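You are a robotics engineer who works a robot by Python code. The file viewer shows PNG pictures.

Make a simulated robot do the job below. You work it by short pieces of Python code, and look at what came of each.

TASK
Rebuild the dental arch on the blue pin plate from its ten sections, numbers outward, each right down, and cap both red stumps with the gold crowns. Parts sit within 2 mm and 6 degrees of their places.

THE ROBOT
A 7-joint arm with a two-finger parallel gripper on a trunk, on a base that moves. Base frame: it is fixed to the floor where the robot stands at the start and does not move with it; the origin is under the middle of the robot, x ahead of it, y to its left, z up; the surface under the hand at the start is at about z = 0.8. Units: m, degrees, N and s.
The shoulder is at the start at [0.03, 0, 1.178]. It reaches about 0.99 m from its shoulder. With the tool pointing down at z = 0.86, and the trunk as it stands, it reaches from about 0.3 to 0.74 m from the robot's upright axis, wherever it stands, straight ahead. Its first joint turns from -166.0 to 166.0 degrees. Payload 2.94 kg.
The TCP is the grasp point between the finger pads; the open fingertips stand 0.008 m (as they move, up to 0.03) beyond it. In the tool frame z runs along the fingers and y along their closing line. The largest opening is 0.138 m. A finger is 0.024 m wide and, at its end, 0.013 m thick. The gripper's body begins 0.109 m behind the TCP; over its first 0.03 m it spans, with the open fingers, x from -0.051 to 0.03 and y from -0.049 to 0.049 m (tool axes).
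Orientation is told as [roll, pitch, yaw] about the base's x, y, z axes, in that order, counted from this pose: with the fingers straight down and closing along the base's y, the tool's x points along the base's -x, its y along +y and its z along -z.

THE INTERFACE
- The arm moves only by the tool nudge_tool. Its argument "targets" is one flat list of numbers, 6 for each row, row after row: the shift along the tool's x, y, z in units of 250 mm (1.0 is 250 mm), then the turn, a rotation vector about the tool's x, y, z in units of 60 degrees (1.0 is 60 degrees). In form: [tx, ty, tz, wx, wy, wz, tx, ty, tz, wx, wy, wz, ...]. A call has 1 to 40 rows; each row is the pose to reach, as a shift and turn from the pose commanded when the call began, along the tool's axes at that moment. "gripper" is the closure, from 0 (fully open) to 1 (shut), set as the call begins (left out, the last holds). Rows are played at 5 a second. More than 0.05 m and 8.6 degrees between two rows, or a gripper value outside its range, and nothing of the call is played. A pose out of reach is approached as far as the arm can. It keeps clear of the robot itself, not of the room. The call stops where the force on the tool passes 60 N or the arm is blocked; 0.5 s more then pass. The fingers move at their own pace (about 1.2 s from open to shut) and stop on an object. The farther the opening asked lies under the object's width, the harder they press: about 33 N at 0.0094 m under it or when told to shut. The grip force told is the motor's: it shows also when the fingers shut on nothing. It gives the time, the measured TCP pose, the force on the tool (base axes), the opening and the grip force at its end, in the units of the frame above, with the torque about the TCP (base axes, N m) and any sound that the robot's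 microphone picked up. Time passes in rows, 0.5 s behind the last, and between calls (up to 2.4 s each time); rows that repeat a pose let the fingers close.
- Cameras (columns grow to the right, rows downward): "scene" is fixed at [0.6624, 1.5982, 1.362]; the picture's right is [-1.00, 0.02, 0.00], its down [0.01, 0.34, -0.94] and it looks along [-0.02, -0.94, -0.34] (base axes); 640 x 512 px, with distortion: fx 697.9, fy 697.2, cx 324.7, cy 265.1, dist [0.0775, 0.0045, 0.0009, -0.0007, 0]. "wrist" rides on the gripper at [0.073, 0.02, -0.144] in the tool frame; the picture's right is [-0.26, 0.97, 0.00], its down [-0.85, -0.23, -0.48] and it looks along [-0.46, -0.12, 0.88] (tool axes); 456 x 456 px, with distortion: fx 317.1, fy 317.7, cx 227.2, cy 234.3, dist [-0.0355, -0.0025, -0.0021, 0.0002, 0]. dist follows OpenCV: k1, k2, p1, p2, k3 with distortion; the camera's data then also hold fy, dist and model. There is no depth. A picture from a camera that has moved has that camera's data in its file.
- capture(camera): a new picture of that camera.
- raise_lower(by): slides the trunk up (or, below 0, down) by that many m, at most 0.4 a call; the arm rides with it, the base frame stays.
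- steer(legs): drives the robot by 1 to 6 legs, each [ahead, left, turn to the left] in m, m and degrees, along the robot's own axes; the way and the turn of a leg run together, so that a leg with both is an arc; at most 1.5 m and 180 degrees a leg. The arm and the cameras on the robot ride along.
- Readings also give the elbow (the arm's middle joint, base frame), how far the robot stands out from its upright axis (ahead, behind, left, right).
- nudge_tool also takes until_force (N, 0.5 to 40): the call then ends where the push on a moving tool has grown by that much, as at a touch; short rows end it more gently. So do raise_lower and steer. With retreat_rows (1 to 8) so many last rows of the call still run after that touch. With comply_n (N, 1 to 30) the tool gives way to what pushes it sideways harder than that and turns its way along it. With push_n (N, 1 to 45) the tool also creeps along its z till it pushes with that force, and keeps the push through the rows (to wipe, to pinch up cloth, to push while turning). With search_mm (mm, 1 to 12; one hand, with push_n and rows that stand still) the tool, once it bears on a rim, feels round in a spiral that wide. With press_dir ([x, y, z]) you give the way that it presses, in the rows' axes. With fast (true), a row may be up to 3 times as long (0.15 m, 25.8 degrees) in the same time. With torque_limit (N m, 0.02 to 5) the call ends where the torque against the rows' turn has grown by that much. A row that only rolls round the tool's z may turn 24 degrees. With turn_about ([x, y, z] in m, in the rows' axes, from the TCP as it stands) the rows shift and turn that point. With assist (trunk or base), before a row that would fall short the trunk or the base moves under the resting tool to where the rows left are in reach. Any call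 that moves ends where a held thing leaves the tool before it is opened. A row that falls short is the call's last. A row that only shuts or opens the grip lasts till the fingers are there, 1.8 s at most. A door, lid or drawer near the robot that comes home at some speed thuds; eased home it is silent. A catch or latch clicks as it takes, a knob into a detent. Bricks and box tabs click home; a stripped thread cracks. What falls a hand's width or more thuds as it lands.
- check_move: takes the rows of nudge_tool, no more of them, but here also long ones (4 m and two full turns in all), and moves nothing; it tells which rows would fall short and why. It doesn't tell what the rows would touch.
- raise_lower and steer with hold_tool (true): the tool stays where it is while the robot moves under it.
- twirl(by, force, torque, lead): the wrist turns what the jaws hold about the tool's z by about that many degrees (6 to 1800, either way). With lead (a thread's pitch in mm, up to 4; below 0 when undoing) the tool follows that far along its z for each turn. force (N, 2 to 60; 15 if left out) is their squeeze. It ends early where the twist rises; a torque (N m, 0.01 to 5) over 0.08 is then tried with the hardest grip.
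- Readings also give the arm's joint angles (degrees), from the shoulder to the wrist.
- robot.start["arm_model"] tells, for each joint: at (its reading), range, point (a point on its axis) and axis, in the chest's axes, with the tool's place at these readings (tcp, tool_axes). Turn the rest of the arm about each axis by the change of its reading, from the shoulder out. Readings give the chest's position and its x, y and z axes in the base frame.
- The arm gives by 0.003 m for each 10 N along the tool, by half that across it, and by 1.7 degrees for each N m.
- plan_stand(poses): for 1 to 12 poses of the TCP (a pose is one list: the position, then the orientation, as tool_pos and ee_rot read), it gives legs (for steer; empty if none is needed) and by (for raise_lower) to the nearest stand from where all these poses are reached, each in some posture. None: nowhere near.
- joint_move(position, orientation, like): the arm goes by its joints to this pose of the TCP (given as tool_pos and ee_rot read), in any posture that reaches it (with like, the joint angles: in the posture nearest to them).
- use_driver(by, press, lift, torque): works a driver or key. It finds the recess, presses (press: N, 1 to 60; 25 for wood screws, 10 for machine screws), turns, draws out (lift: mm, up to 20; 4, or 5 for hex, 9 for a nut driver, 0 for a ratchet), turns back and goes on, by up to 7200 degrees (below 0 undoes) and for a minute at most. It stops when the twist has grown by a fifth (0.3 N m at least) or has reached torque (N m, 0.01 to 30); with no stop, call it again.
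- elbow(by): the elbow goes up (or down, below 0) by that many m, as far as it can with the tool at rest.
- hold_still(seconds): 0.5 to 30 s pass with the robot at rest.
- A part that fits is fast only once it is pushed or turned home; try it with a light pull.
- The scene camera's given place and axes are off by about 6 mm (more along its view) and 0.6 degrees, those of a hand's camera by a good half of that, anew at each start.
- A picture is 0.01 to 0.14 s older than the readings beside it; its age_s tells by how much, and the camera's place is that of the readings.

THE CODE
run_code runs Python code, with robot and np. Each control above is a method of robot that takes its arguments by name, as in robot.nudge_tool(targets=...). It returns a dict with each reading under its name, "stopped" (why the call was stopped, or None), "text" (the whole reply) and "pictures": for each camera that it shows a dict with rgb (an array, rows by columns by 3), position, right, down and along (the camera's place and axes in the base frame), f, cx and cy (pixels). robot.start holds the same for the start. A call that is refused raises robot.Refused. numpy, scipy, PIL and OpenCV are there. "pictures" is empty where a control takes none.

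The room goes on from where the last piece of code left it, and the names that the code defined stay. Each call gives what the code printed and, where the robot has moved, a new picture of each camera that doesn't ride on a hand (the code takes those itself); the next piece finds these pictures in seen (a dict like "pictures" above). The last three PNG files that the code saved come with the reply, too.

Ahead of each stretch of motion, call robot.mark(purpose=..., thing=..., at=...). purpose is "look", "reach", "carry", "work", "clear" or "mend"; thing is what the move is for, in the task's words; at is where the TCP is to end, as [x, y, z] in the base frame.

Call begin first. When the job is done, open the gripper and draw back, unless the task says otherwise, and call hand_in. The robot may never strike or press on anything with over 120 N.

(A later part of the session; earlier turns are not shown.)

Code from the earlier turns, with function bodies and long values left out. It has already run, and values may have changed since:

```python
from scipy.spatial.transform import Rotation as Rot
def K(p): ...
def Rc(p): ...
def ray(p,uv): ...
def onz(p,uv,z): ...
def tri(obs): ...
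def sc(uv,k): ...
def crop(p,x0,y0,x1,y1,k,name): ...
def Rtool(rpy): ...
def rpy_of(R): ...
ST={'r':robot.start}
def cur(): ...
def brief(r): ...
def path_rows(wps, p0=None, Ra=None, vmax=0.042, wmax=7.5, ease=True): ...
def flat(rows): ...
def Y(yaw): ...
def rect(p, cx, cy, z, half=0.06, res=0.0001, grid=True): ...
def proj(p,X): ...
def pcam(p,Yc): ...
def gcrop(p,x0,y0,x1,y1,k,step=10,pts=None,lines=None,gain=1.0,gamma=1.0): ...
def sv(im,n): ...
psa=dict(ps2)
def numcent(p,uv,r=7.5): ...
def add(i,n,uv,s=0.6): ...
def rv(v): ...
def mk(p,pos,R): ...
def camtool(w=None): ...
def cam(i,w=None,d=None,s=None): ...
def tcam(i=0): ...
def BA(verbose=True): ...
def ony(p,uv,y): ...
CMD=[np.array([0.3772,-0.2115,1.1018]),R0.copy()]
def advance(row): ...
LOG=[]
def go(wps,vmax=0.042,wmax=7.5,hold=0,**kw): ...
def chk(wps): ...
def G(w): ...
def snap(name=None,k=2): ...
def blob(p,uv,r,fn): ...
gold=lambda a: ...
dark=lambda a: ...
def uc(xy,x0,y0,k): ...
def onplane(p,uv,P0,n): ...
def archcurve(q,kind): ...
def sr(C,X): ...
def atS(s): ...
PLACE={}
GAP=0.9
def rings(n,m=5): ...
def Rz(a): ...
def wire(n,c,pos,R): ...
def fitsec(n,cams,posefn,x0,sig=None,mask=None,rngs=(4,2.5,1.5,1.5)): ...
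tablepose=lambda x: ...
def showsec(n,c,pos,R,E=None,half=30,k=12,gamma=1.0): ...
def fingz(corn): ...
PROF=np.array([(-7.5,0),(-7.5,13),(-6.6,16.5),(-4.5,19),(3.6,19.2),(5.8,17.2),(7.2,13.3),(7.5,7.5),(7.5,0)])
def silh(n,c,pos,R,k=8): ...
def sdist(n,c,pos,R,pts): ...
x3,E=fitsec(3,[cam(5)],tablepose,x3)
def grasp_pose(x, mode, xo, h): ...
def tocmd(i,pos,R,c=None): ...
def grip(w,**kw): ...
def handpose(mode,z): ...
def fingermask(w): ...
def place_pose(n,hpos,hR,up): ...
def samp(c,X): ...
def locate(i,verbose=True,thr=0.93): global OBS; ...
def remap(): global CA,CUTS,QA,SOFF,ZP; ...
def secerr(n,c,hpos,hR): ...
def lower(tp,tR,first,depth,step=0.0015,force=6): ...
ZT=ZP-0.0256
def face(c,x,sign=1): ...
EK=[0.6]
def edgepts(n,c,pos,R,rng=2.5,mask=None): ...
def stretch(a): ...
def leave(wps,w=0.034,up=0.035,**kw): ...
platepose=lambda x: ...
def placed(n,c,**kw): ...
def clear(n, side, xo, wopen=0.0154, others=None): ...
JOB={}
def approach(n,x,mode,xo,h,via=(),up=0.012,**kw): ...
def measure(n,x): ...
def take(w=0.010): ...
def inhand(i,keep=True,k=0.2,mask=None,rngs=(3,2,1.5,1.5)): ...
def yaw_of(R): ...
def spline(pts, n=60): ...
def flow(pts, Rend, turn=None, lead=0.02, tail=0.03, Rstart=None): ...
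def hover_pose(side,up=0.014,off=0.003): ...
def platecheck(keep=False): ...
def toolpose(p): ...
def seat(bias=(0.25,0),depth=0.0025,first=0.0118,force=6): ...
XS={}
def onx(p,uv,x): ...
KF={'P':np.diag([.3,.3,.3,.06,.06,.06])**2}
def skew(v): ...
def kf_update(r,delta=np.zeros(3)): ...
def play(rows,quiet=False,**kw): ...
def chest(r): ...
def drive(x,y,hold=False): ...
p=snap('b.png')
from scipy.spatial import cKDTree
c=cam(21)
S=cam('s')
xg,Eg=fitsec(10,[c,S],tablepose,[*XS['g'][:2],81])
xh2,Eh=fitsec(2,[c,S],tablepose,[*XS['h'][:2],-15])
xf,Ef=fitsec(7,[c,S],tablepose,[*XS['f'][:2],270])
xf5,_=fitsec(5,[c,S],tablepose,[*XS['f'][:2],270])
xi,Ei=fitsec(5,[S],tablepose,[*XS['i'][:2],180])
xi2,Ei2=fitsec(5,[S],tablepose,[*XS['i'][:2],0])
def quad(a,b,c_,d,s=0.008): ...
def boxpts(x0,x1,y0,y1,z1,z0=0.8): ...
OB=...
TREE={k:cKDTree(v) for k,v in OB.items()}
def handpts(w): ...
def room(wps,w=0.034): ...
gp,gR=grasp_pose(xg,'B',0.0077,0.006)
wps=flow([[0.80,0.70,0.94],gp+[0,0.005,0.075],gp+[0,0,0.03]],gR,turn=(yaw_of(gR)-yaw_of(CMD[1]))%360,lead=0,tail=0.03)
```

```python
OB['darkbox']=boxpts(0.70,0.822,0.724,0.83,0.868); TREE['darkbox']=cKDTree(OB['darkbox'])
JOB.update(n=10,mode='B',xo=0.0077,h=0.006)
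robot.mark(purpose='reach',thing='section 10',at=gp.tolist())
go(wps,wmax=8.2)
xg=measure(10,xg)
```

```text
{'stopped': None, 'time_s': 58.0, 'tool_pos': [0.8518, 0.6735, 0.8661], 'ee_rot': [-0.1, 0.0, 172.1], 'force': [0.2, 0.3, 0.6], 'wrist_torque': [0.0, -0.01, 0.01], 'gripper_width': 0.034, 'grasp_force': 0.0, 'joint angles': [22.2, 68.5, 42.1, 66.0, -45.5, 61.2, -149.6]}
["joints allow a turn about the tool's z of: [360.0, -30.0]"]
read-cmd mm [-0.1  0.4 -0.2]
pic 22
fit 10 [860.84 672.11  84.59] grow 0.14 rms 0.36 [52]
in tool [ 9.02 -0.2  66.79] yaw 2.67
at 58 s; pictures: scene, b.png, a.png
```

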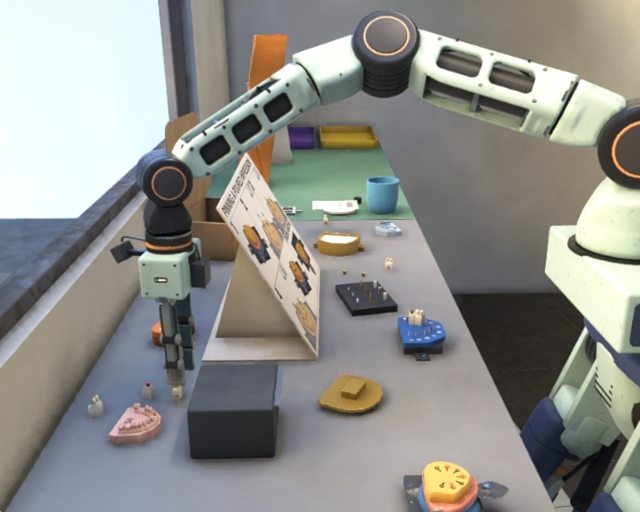

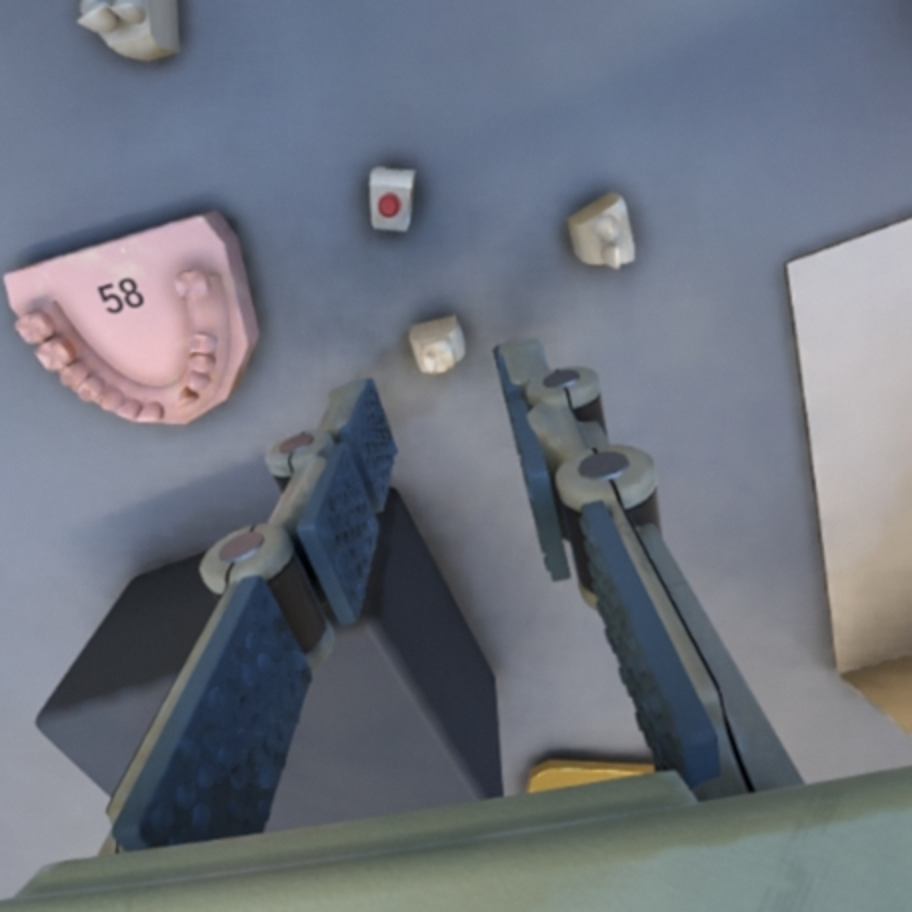

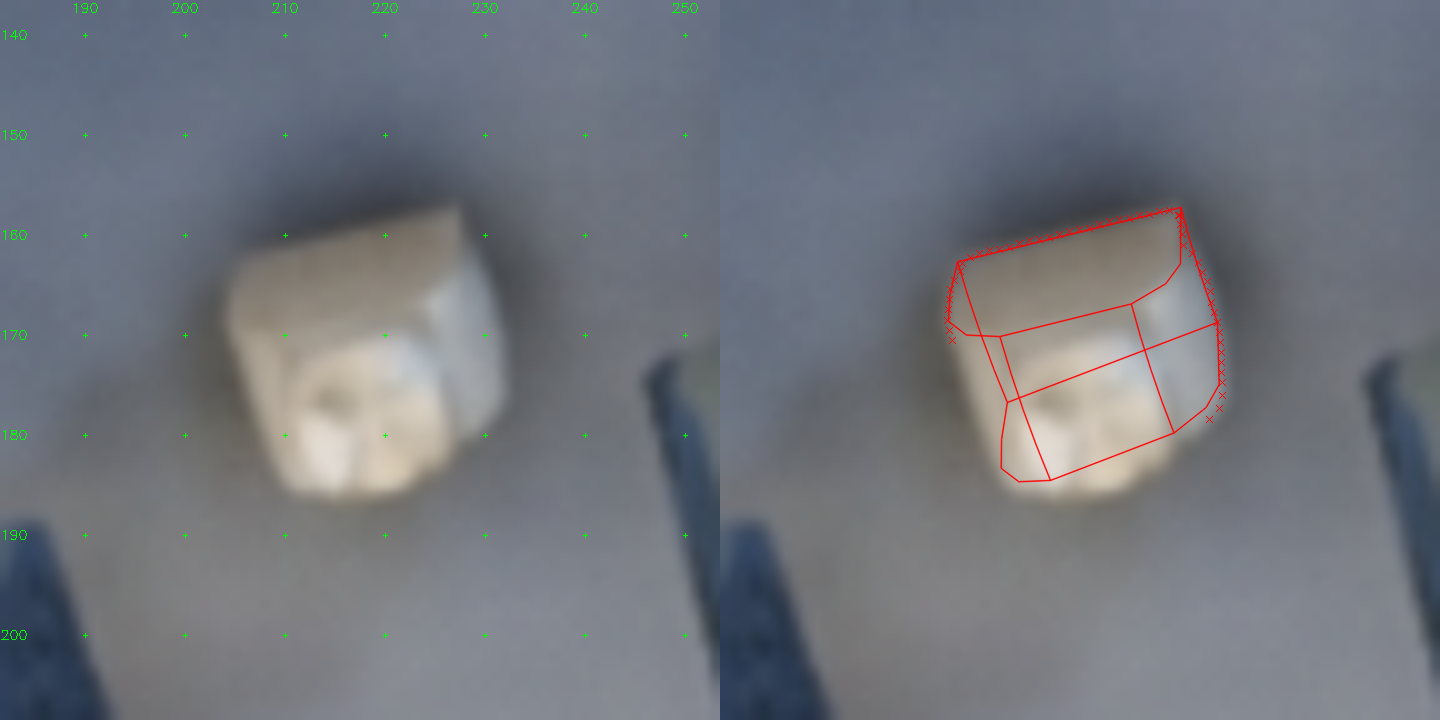

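```python
c=cam(22); EK[0]=0.4
xf7,E7=fitsec(7,[c],tablepose,xf+[1,1,0]); xf5,E5=fitsec(5,[c],tablepose,xf5+[1,1,0]); xh2,Eh=fitsec(2,[c],tablepose,xh2+[1,1,-10])
xi5,Ei5=fitsec(5,[c],tablepose,xi2+[0,0,0]); xi7,Ei7=fitsec(7,[c],tablepose,xi2)
sv(np.vstack([np.hstack([showsec(7,c,*tablepose(xf7),E7[0],half=26,k=9),showsec(5,c,*tablepose(xf5),E5[0],half=26,k=9)[:,468:]]),np.hstack([showsec(7,c,*tablepose(xi7),Ei7[0],half=26,k=9),showsec(5,c,*tablepose(xi5),Ei5[0],half=26,k=9)[:,468:]]),np.hstack([showsec(2,c,*tablepose(xh2),Eh[0],half=26,k=9),np.zeros((468,468,3),np.uint8)])]),'c.png')
take()
```

```text
fit 7 [871.93 614.14 265.93] grow 0.19 rms 0.24 [60]
fit 5 [871.78 614.35 257.5 ] grow -0.08 rms 0.59 [57]
fit 2 [904.06 666.95 -26.68] grow -0.08 rms 0.29 [96]
fit 5 [970.4  708.83 -10.86] grow 0.62 rms 0.22 [61]
fit 7 [969.82 708.26 -12.75] grow -0.18 rms 0.21 [62]
pic 23
{'stopped': None, 'time_s': 60.3, 'tool_pos': [0.8542, 0.6727, 0.8379], 'ee_rot': [0.1, 0.0, 174.5], 'force': [-0.1, -1.0, 1.7], 'wrist_torque': [0.03, -0.02, -0.02], 'gripper_width': 0.015, 'grasp_force': 16.1, 'joint angles': [21.5, 71.7, 41.3, 64.5, -46.7, 59.5, -152.0]}
['mean force: [0.22, -0.18, 0.15]', "joints allow a turn about the tool's z of: [360.0, -20.0]"]
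read-cmd mm [0.9 0.3 0.9]
pic 24
z in hand 0.037266408104800086
fit 10 [ 7.68 -0.11 -0.97] grow -0.01 rms 0.13 [39]
at 60 s; pictures: scene, c.png, a.png
```

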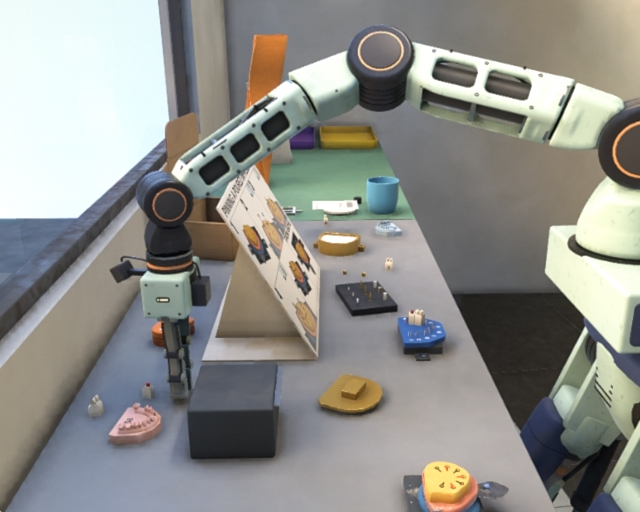

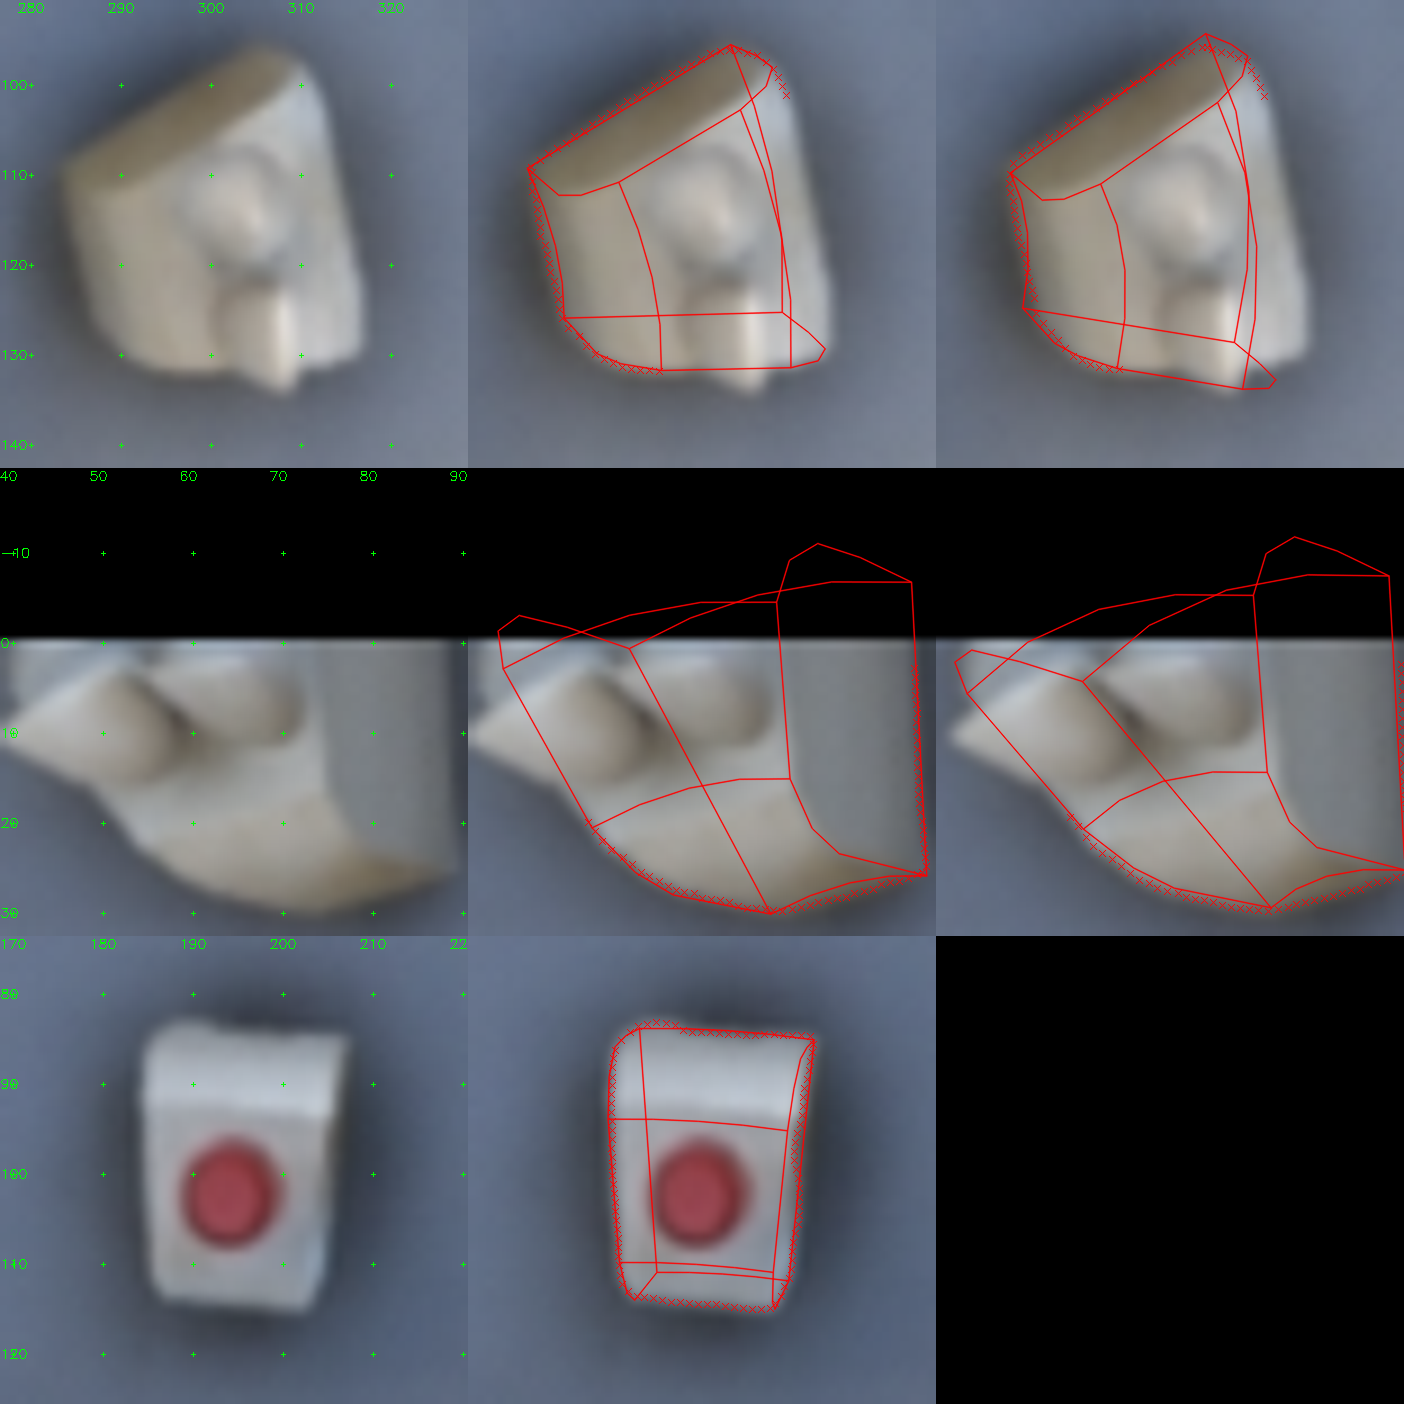

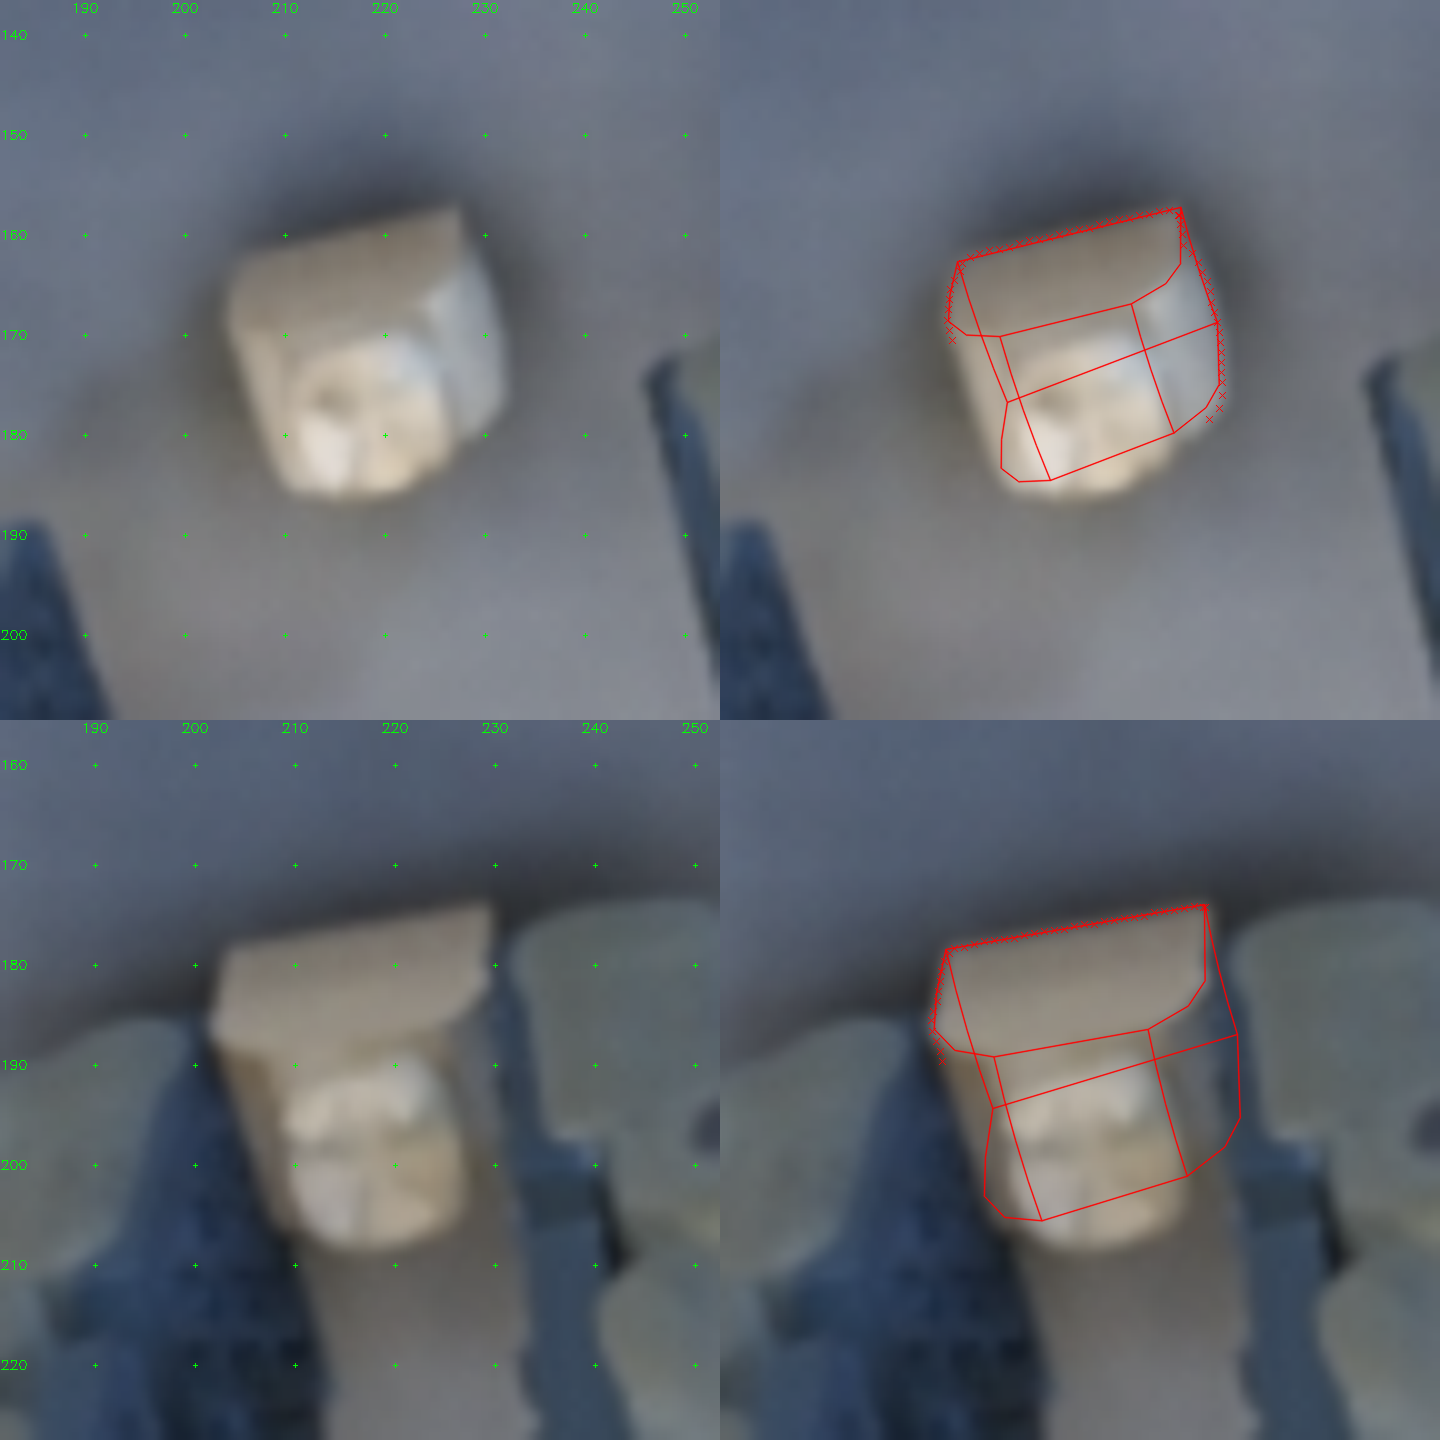

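```python
rings_arc=rings
def rings(n,m=5):
    A=rings_arc(n,9); a,b=A[0],A[-1]
    ca,cb=(a[0]+a[-1])/2,(b[0]+b[-1])/2; T=(cb-ca)/np.linalg.norm(cb-ca); N=np.array([T[1],-T[0],0])
    d=A[:,[0,-1]].reshape(-1,3)@N; lo,hi=d.min()+SH[0]/1000,d.max()+SH[1]/1000; out=[]
    for e,cc in((a,ca),(b,cb)):
        u=(e[-1]-e[0]); u/=np.linalg.norm(u); want=lo+(PROF[:,0]+7.5)/15*(hi-lo)
        out.append(cc+np.outer((want-cc@N)/(u@N),u)+np.outer(PROF[:,1]/1000,[0,0,1]))
    return np.linspace(out[0],out[1],m)
SH=[0,0]
_rings=rings; _RC={}
def rings(n,m=5):
    key=(n,m,tuple(SH),GAP)
    if key not in _RC: _RC[key]=_rings(n,m)
    return _RC[key]
c=cam(22); EK[0]=0.4
xf7,E7=fitsec(7,[c],tablepose,xf7); a=showsec(7,c,*tablepose(xf7),E7[0],half=26,k=12)
EK[0]=0.6; b=placed(8,cam(13))
x3,E=fitsec(3,[cam(5)],tablepose,x3); sv(np.vstack([a,showsec(3,cam(5),*tablepose(x3),E[0],half=26,k=12)]),'c.png')
inhand(24)
pp,pR=hover_pose(+1); s0=CMD[0].copy()
robot.mark(purpose='carry',thing='section 10',at=hover_pose(1,0,0)[0].tolist())
wps=flow([s0+[0,0.003,0.095],[0.74,0.69,0.935],pp+[0.01,0.005,0.04],pp],pR,turn=(yaw_of(pR)-yaw_of(CMD[1])),lead=0.04)
if room(wps,0.015)>0.01 and 'every row' in chk(wps)['text']:
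    go(wps,wmax=8.2); platecheck()
```

```text
fit 7 [872.05 614.36 267.91] grow -0.14 rms 0.39 [60]
fit 8 [468.46 484.85 243.43] grow 0.01 rms 0.28 [79]
placed off [0.32 0.29 0.  ] -1.1
fit 3 [480.85 149.27  71.02] grow -0.10 rms 0.35 [91]
fit 10 [ 7.64  0.01 -0.97] grow 0.02 rms 0.14 [39]
clearance {'darkbox': (0.029, 4, [0.85, 0.67, 0.87]), 'pink': (0.025, 4, [0.85, 0.67, 0.84]), 'easel': (0.024, 37, [0.77, 0.69, 0.93])}
27 rows: every row is in reach
{'stopped': None, 'time_s': 65.8, 'tool_pos': [0.5017, 0.4802, 0.8755], 'ee_rot': [0.1, 0.0, -4.1], 'force': [-0.4, 0.3, 0.2], 'wrist_torque': [-0.02, 0.03, -0.01], 'gripper_width': 0.015, 'grasp_force': 15.5, 'joint angles': [39.9, 30.1, 4.1, 132.6, -6.6, 17.5, -25.6]}
["joints allow a turn about the tool's z of: [270.0, -200.0]"]
read-cmd mm [ 0.5  1.2 -0.4]
pic 25
numbers [(1, np.float64(0.991)), (2, np.float64(0.992)), (3, np.float64(0.991)), (4, np.float64(0.994)), (5, np.float64(0.99)), (6, np.float64(0.99)), (7, np.float64(0.989)), (8, np.float64(0.979)), (9, np.float64(0.981))] dp [-0.12 -0.64  0.32 -0.    0.02  0.1 ] res px [-0.01 -0.02  0.05 -0.05  0.02  0.03 -0.01 -0.01 -0.02 -0.02  0.01  0.02 -0.05  0.06  0.02  0.03 -0.03 -0.04]
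fit 10 [ 7.59  0.05 -0.52] grow 0.09 rms 0.27 [39]
held [ 7.6402  0.0095 -0.9671]
section off (out,along,up) mm [-0.01  3.08 13.81] deg [-0.01  0.02  0.12]
at 66 s; pictures: scene, c.png, b.png, a.png
```

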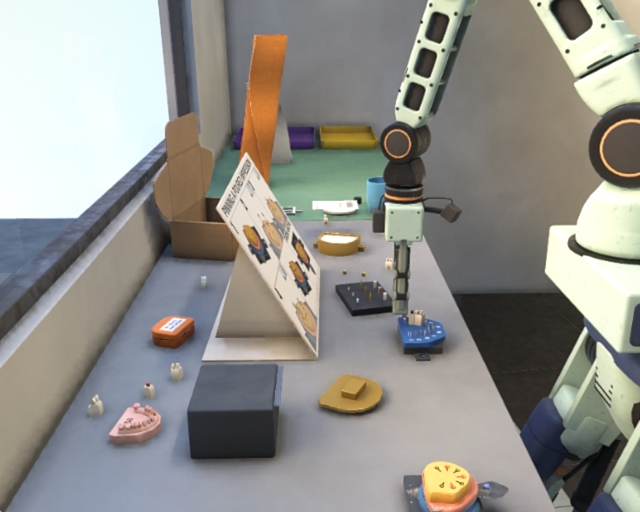

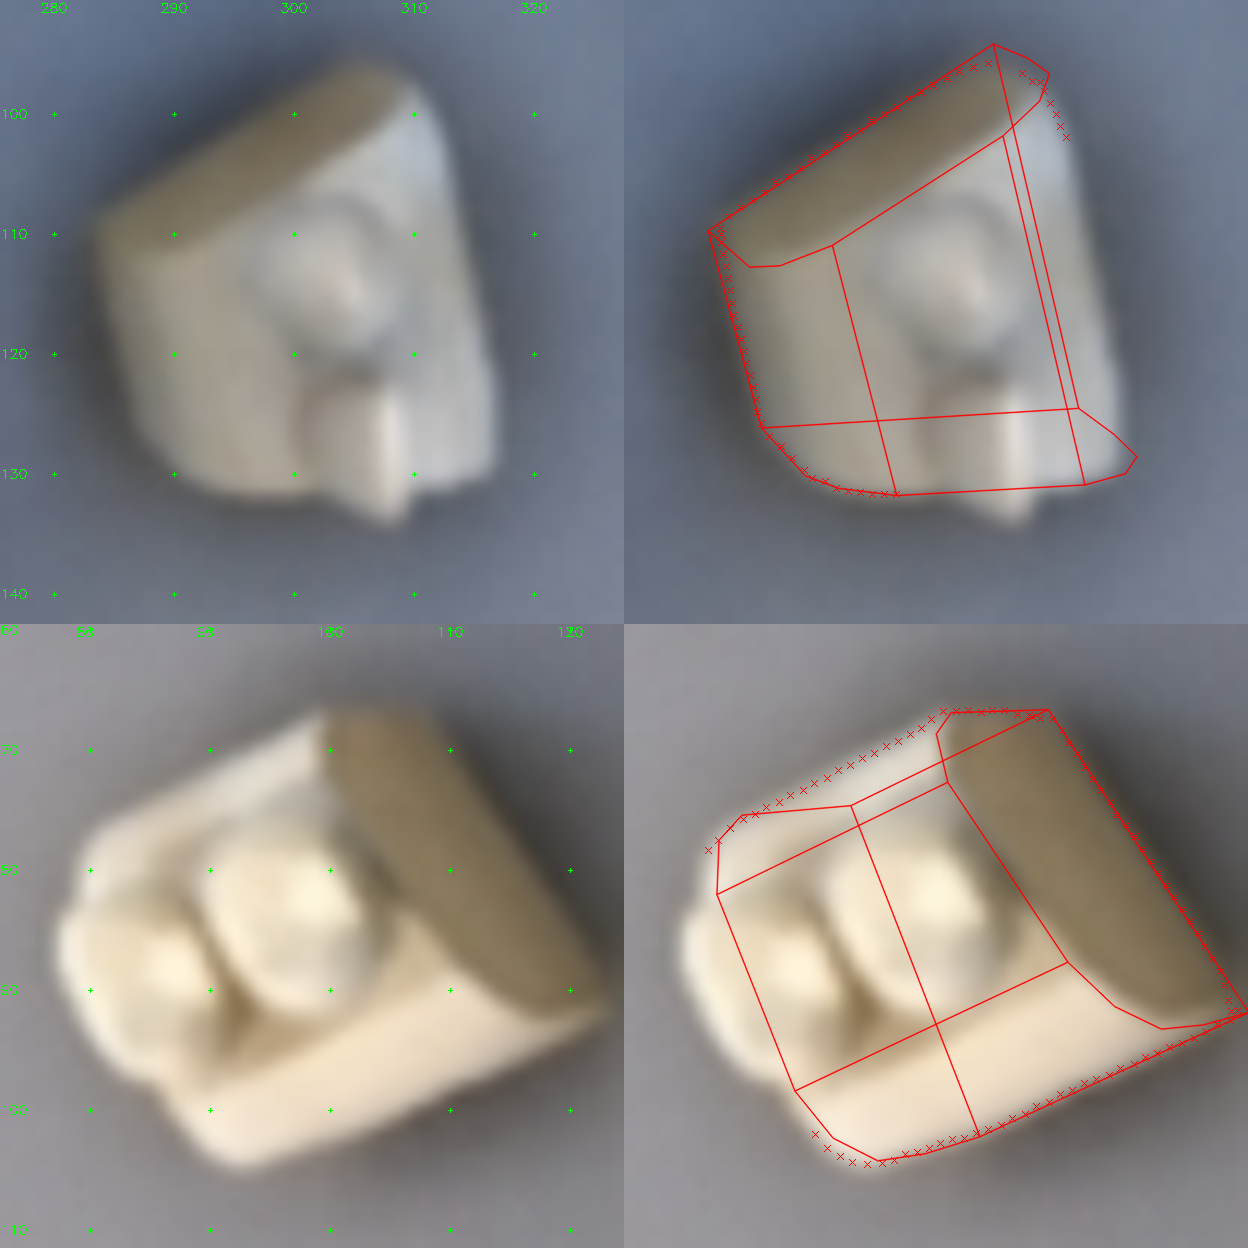

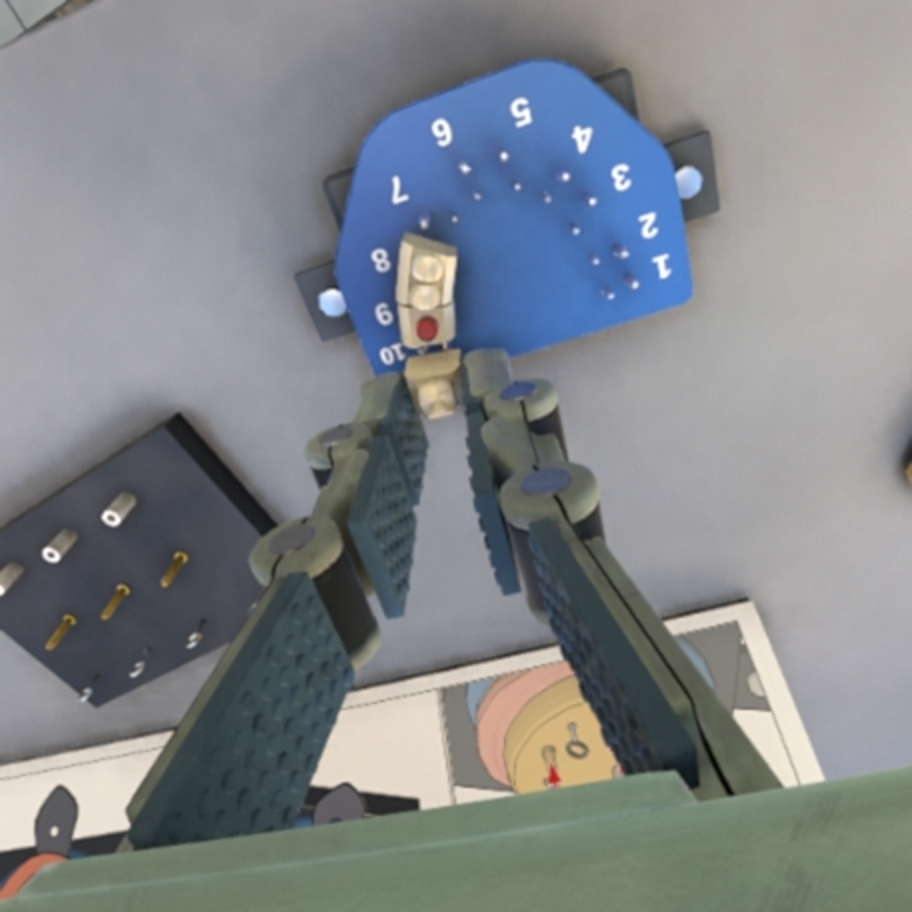

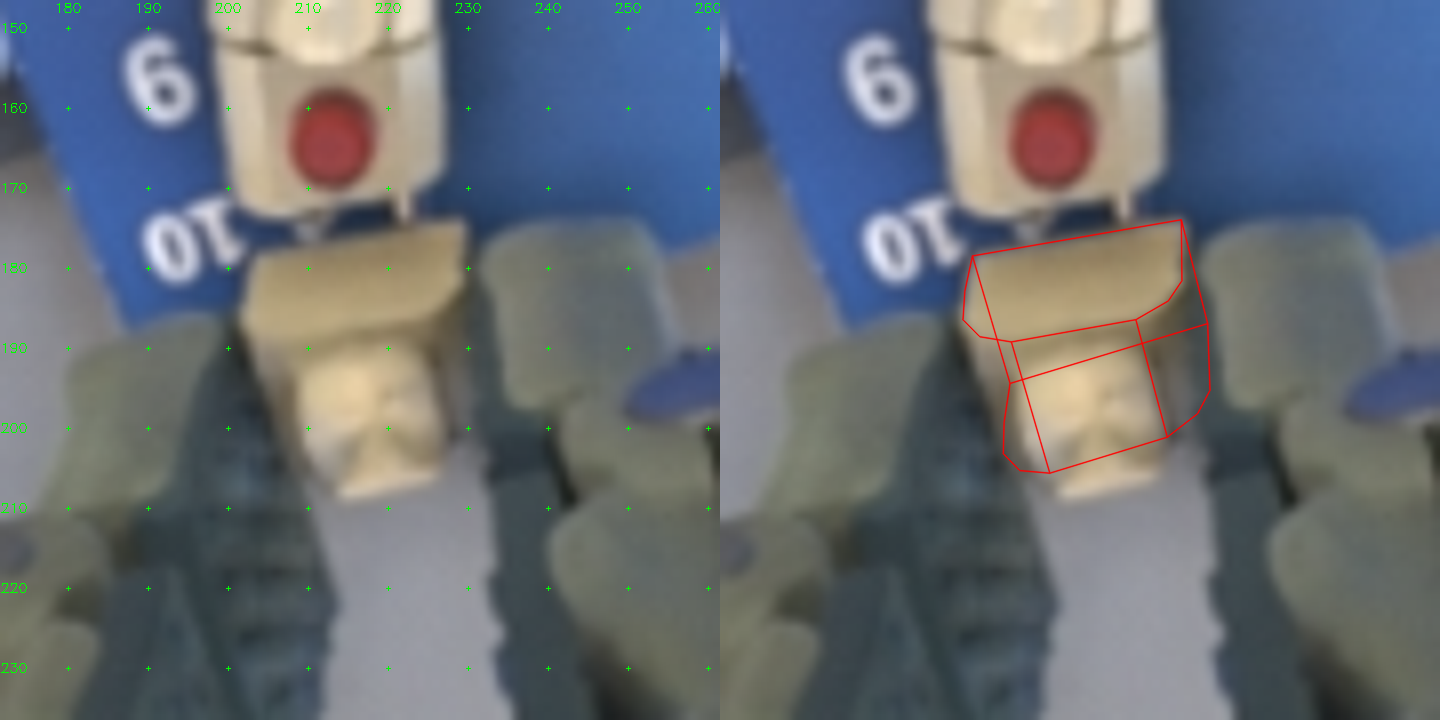

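```python
_rings=rings_arc; _RC.clear()
inhand(25,rngs=(1.5,1.5))
seat(bias=(0.3,0))
```

```text
fit 10 [ 7.6  -0.06 -0.58] grow 0.11 rms 0.28 [38]
[0.4981 0.479  0.8621] [ 0.0024 -0.0129 -4.7068]
{'stopped': "stopped in row 13: the force on the tool changed by as much as was asked; the commanded pose now lies on the row's line, as far along as the tool got", 'time_s': 68.9, 'tool_pos': [0.4961, 0.4786, 0.8626], 'ee_rot': [0.2, 0.1, -4.7], 'force': [-0.5, 2.9, 0.1], 'wrist_torque': [0.08, 0.02, -0.03], 'gripper_width': 0.015, 'grasp_force': 16.5, 'joint angles': [39.9, 32.3, 3.6, 132.8, -6.8, 15.3, -25.5]}
["joints allow a turn about the tool's z of: [270.0, -200.0]", "stopped in row 13: the force on the tool changed by as much as was asked; the commanded pose now lies on the row's line, as far along as the tool got"]
read-cmd mm [-0.1  0.4  0. ]
above seat mm 0.5
pic 26
numbers [(1, np.float64(0.99)), (2, np.float64(0.987)), (3, np.float64(0.986)), (4, np.float64(0.99)), (5, np.float64(0.983)), (6, np.float64(0.984)), (7, np.float64(0.984)), (8, np.float64(0.975)), (9, np.float64(0.966))] dp [ 1.52 -0.11 -0.24 -0.03 -0.01 -0.02] res px [-0.07  0.03 -0.   -0.04 -0.    0.01  0.   -0.03  0.03 -0.01  0.04 -0.   -0.03  0.01  0.01  0.04  0.02 -0.01]
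fit 10 [ 8.57 -0.42 -3.51] grow 0.09 rms 0.60 [11]
held [ 7.5962 -0.0634 -0.5774]
section off (out,along,up) mm [ 0.33 -0.45  0.32] deg [-0.02  0.21  0.09]
at 69 s; pictures: scene, b.png, a.png
```

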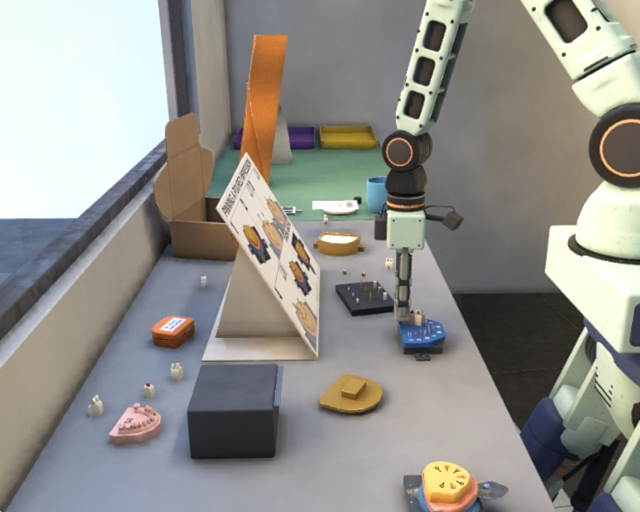

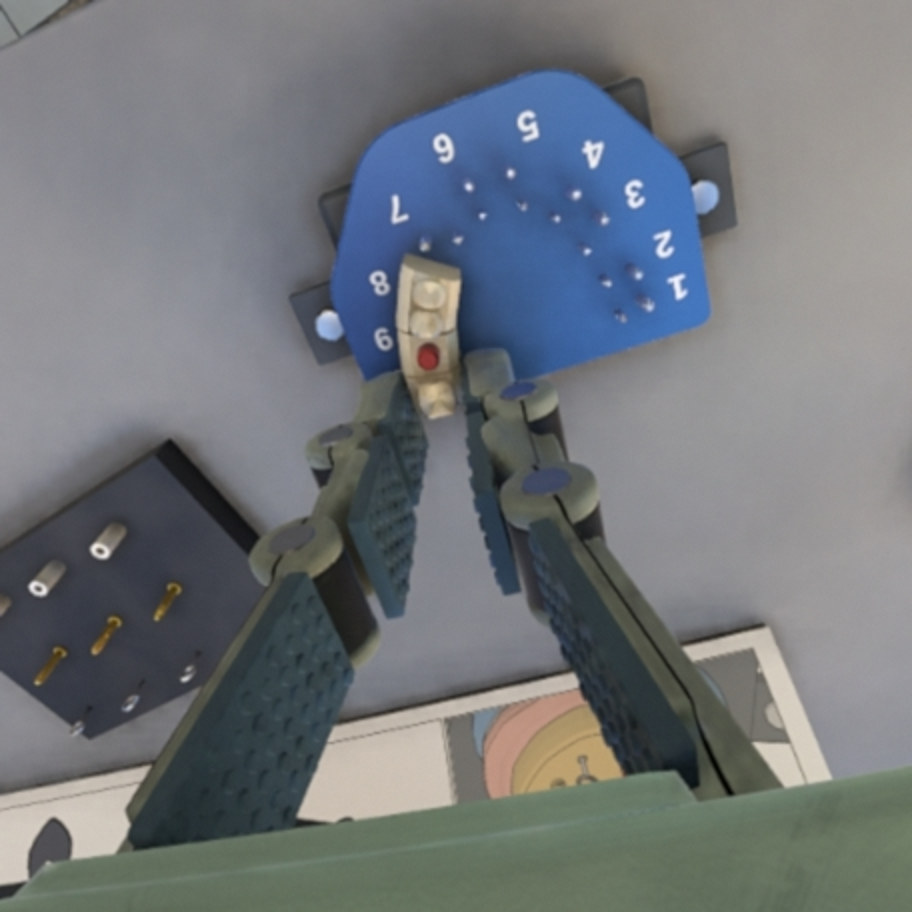

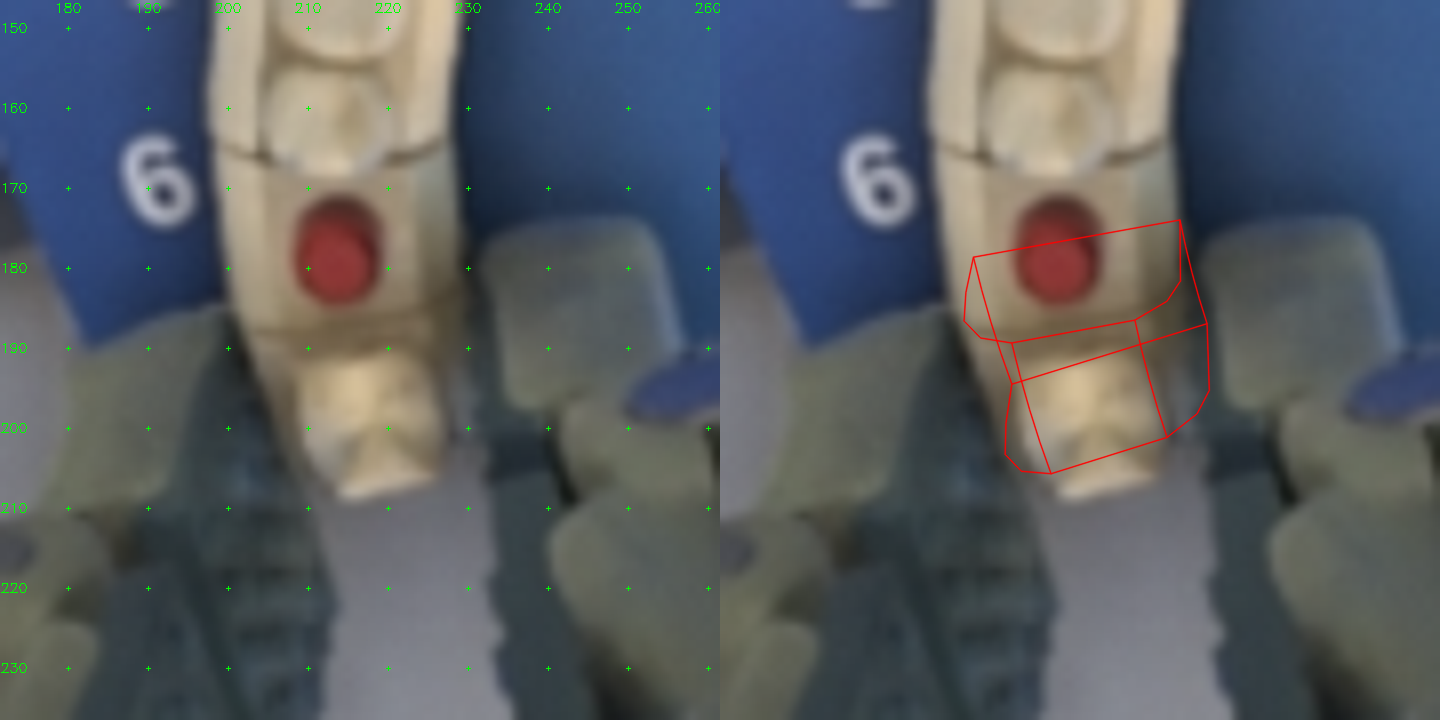

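```python
CMD[0][:2]=JOB['seat'][0][:2]; KF['P'][:3,:3]=np.diag([.3,.3,.7])**2; KF['P'][:3,3:]=0; KF['P'][3:,:3]=0
def lower(tp,tR,first,depth,step=0.0015,force=6):
    rows=path_rows([(tp+[0,0,first],tR)],CMD[0],CMD[1],vmax=0.004,wmax=2); P=KF['P'].copy()
    for z in np.linspace(first,-depth,int(np.ceil((first+depth)/step))+1)[1:]:
        rows.append(path_rows([(tp+[0,0,z],tR)],CMD[0],CMD[1])[-1])
    r=play(rows,until_force=force); print('rows',len(rows))
    if r['stopped']: CMD[1]=tR.copy(); CMD[0][:2]=tp[:2]; P[2,2]+=0.5; KF['P']=P
    print('above seat mm',round((r['tool_pos'][2]-tp[2])*1000,1)); return r
def release_to(n,wps,w=0.034,**kw):
    robot.mark(purpose='clear',thing=n,at=(CMD[0]+[0,0,0.035]).tolist())
    return leave([],w=w,quiet=True)
def archview(ns,name='c.png',k=9,half=70):
    p=snap(); c=locate(p['id']); u=proj(c,[0.47,0.507,0.835])[0].round().astype(int); b=(u[0]-half,u[1]-half+15,u[0]+half,u[1]+half-15)
    L=[]
    for n in ns:
        W=wire(n,c,PLACE[n][0],Rz(PLACE[n][1])); L+=[W[0][1:7],W[1][1:7]]
    sv(gcrop(c,*b,k,step=0,lines=L),name); return c
release_to('section 10',[]); c=archview([8,9,10])
EK[0]=0.4; xf7,E7=fitsec(7,[cam(22)],tablepose,xf7)
JOB.update(n=7,mode='B',xo=-0.0064,h=0.0087)
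gp,gR=grasp_pose(xf7,'B',JOB['xo'],JOB['h'])
robot.mark(purpose='reach',thing='section 7',at=gp.tolist())
wps=flow([[0.58,0.63,0.91],[0.84,0.655,0.915],gp+[0,0,0.055],gp+[0,0,0.018]],gR)
if room(wps+[(gp,gR)])>0.008 and 'every row' in chk(wps+[(gp,gR)])['text']:
    go(wps); xf7=measure(7,xf7)
```

```text
pic 27
numbers [(1, np.float64(0.992)), (2, np.float64(0.996)), (3, np.float64(0.996)), (4, np.float64(0.995)), (5, np.float64(0.996)), (6, np.float64(0.997)), (7, np.float64(0.996)), (8, np.float64(0.987)), (9, np.float64(0.991))] dp [-0.18 -1.06 -0.68 -0.05  0.    0.11] res px [-0.05  0.    0.01 -0.05  0.01  0.   -0.03 -0.07  0.    0.03  0.03  0.05 -0.03  0.02  0.02  0.05  0.01 -0.05]
fit 7 [871.95 614.14 266.21] grow 0.20 rms 0.23 [59]
clearance {'lid': (0.048, 2, [0.56, 0.59, 0.91]), 'easel': (0.025, 10, [0.72, 0.64, 0.91]), 'darkbox': (0.043, 2, [0.81, 0.65, 0.91]), 'case': (0.05, 4, [0.87, 0.61, 0.84])}
14 rows: every row is in reach
{'stopped': None, 'time_s': 73.9, 'tool_pos': [0.865, 0.6144, 0.8548], 'ee_rot': [-0.1, 0.1, -3.6], 'force': [0.0, 0.2, 0.0], 'wrist_torque': [-0.01, -0.01, -0.04], 'gripper_width': 0.0337, 'grasp_force': 0.1, 'joint angles': [7.9, 65.4, 3.5, 59.0, -3.9, 55.8, -0.4]}
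["joints allow a turn about the tool's z of: [190.0, -190.0]"]
read-cmd mm [-0.3 -0.4 -0.8]
pic 28
fit 7 [871.22 614.68 266.71] grow 0.11 rms 0.20 [70]
in tool [-6.07  0.43 55.9 ] yaw 0.39
at 74 s; pictures: scene, c.png, b.png, a.png
```

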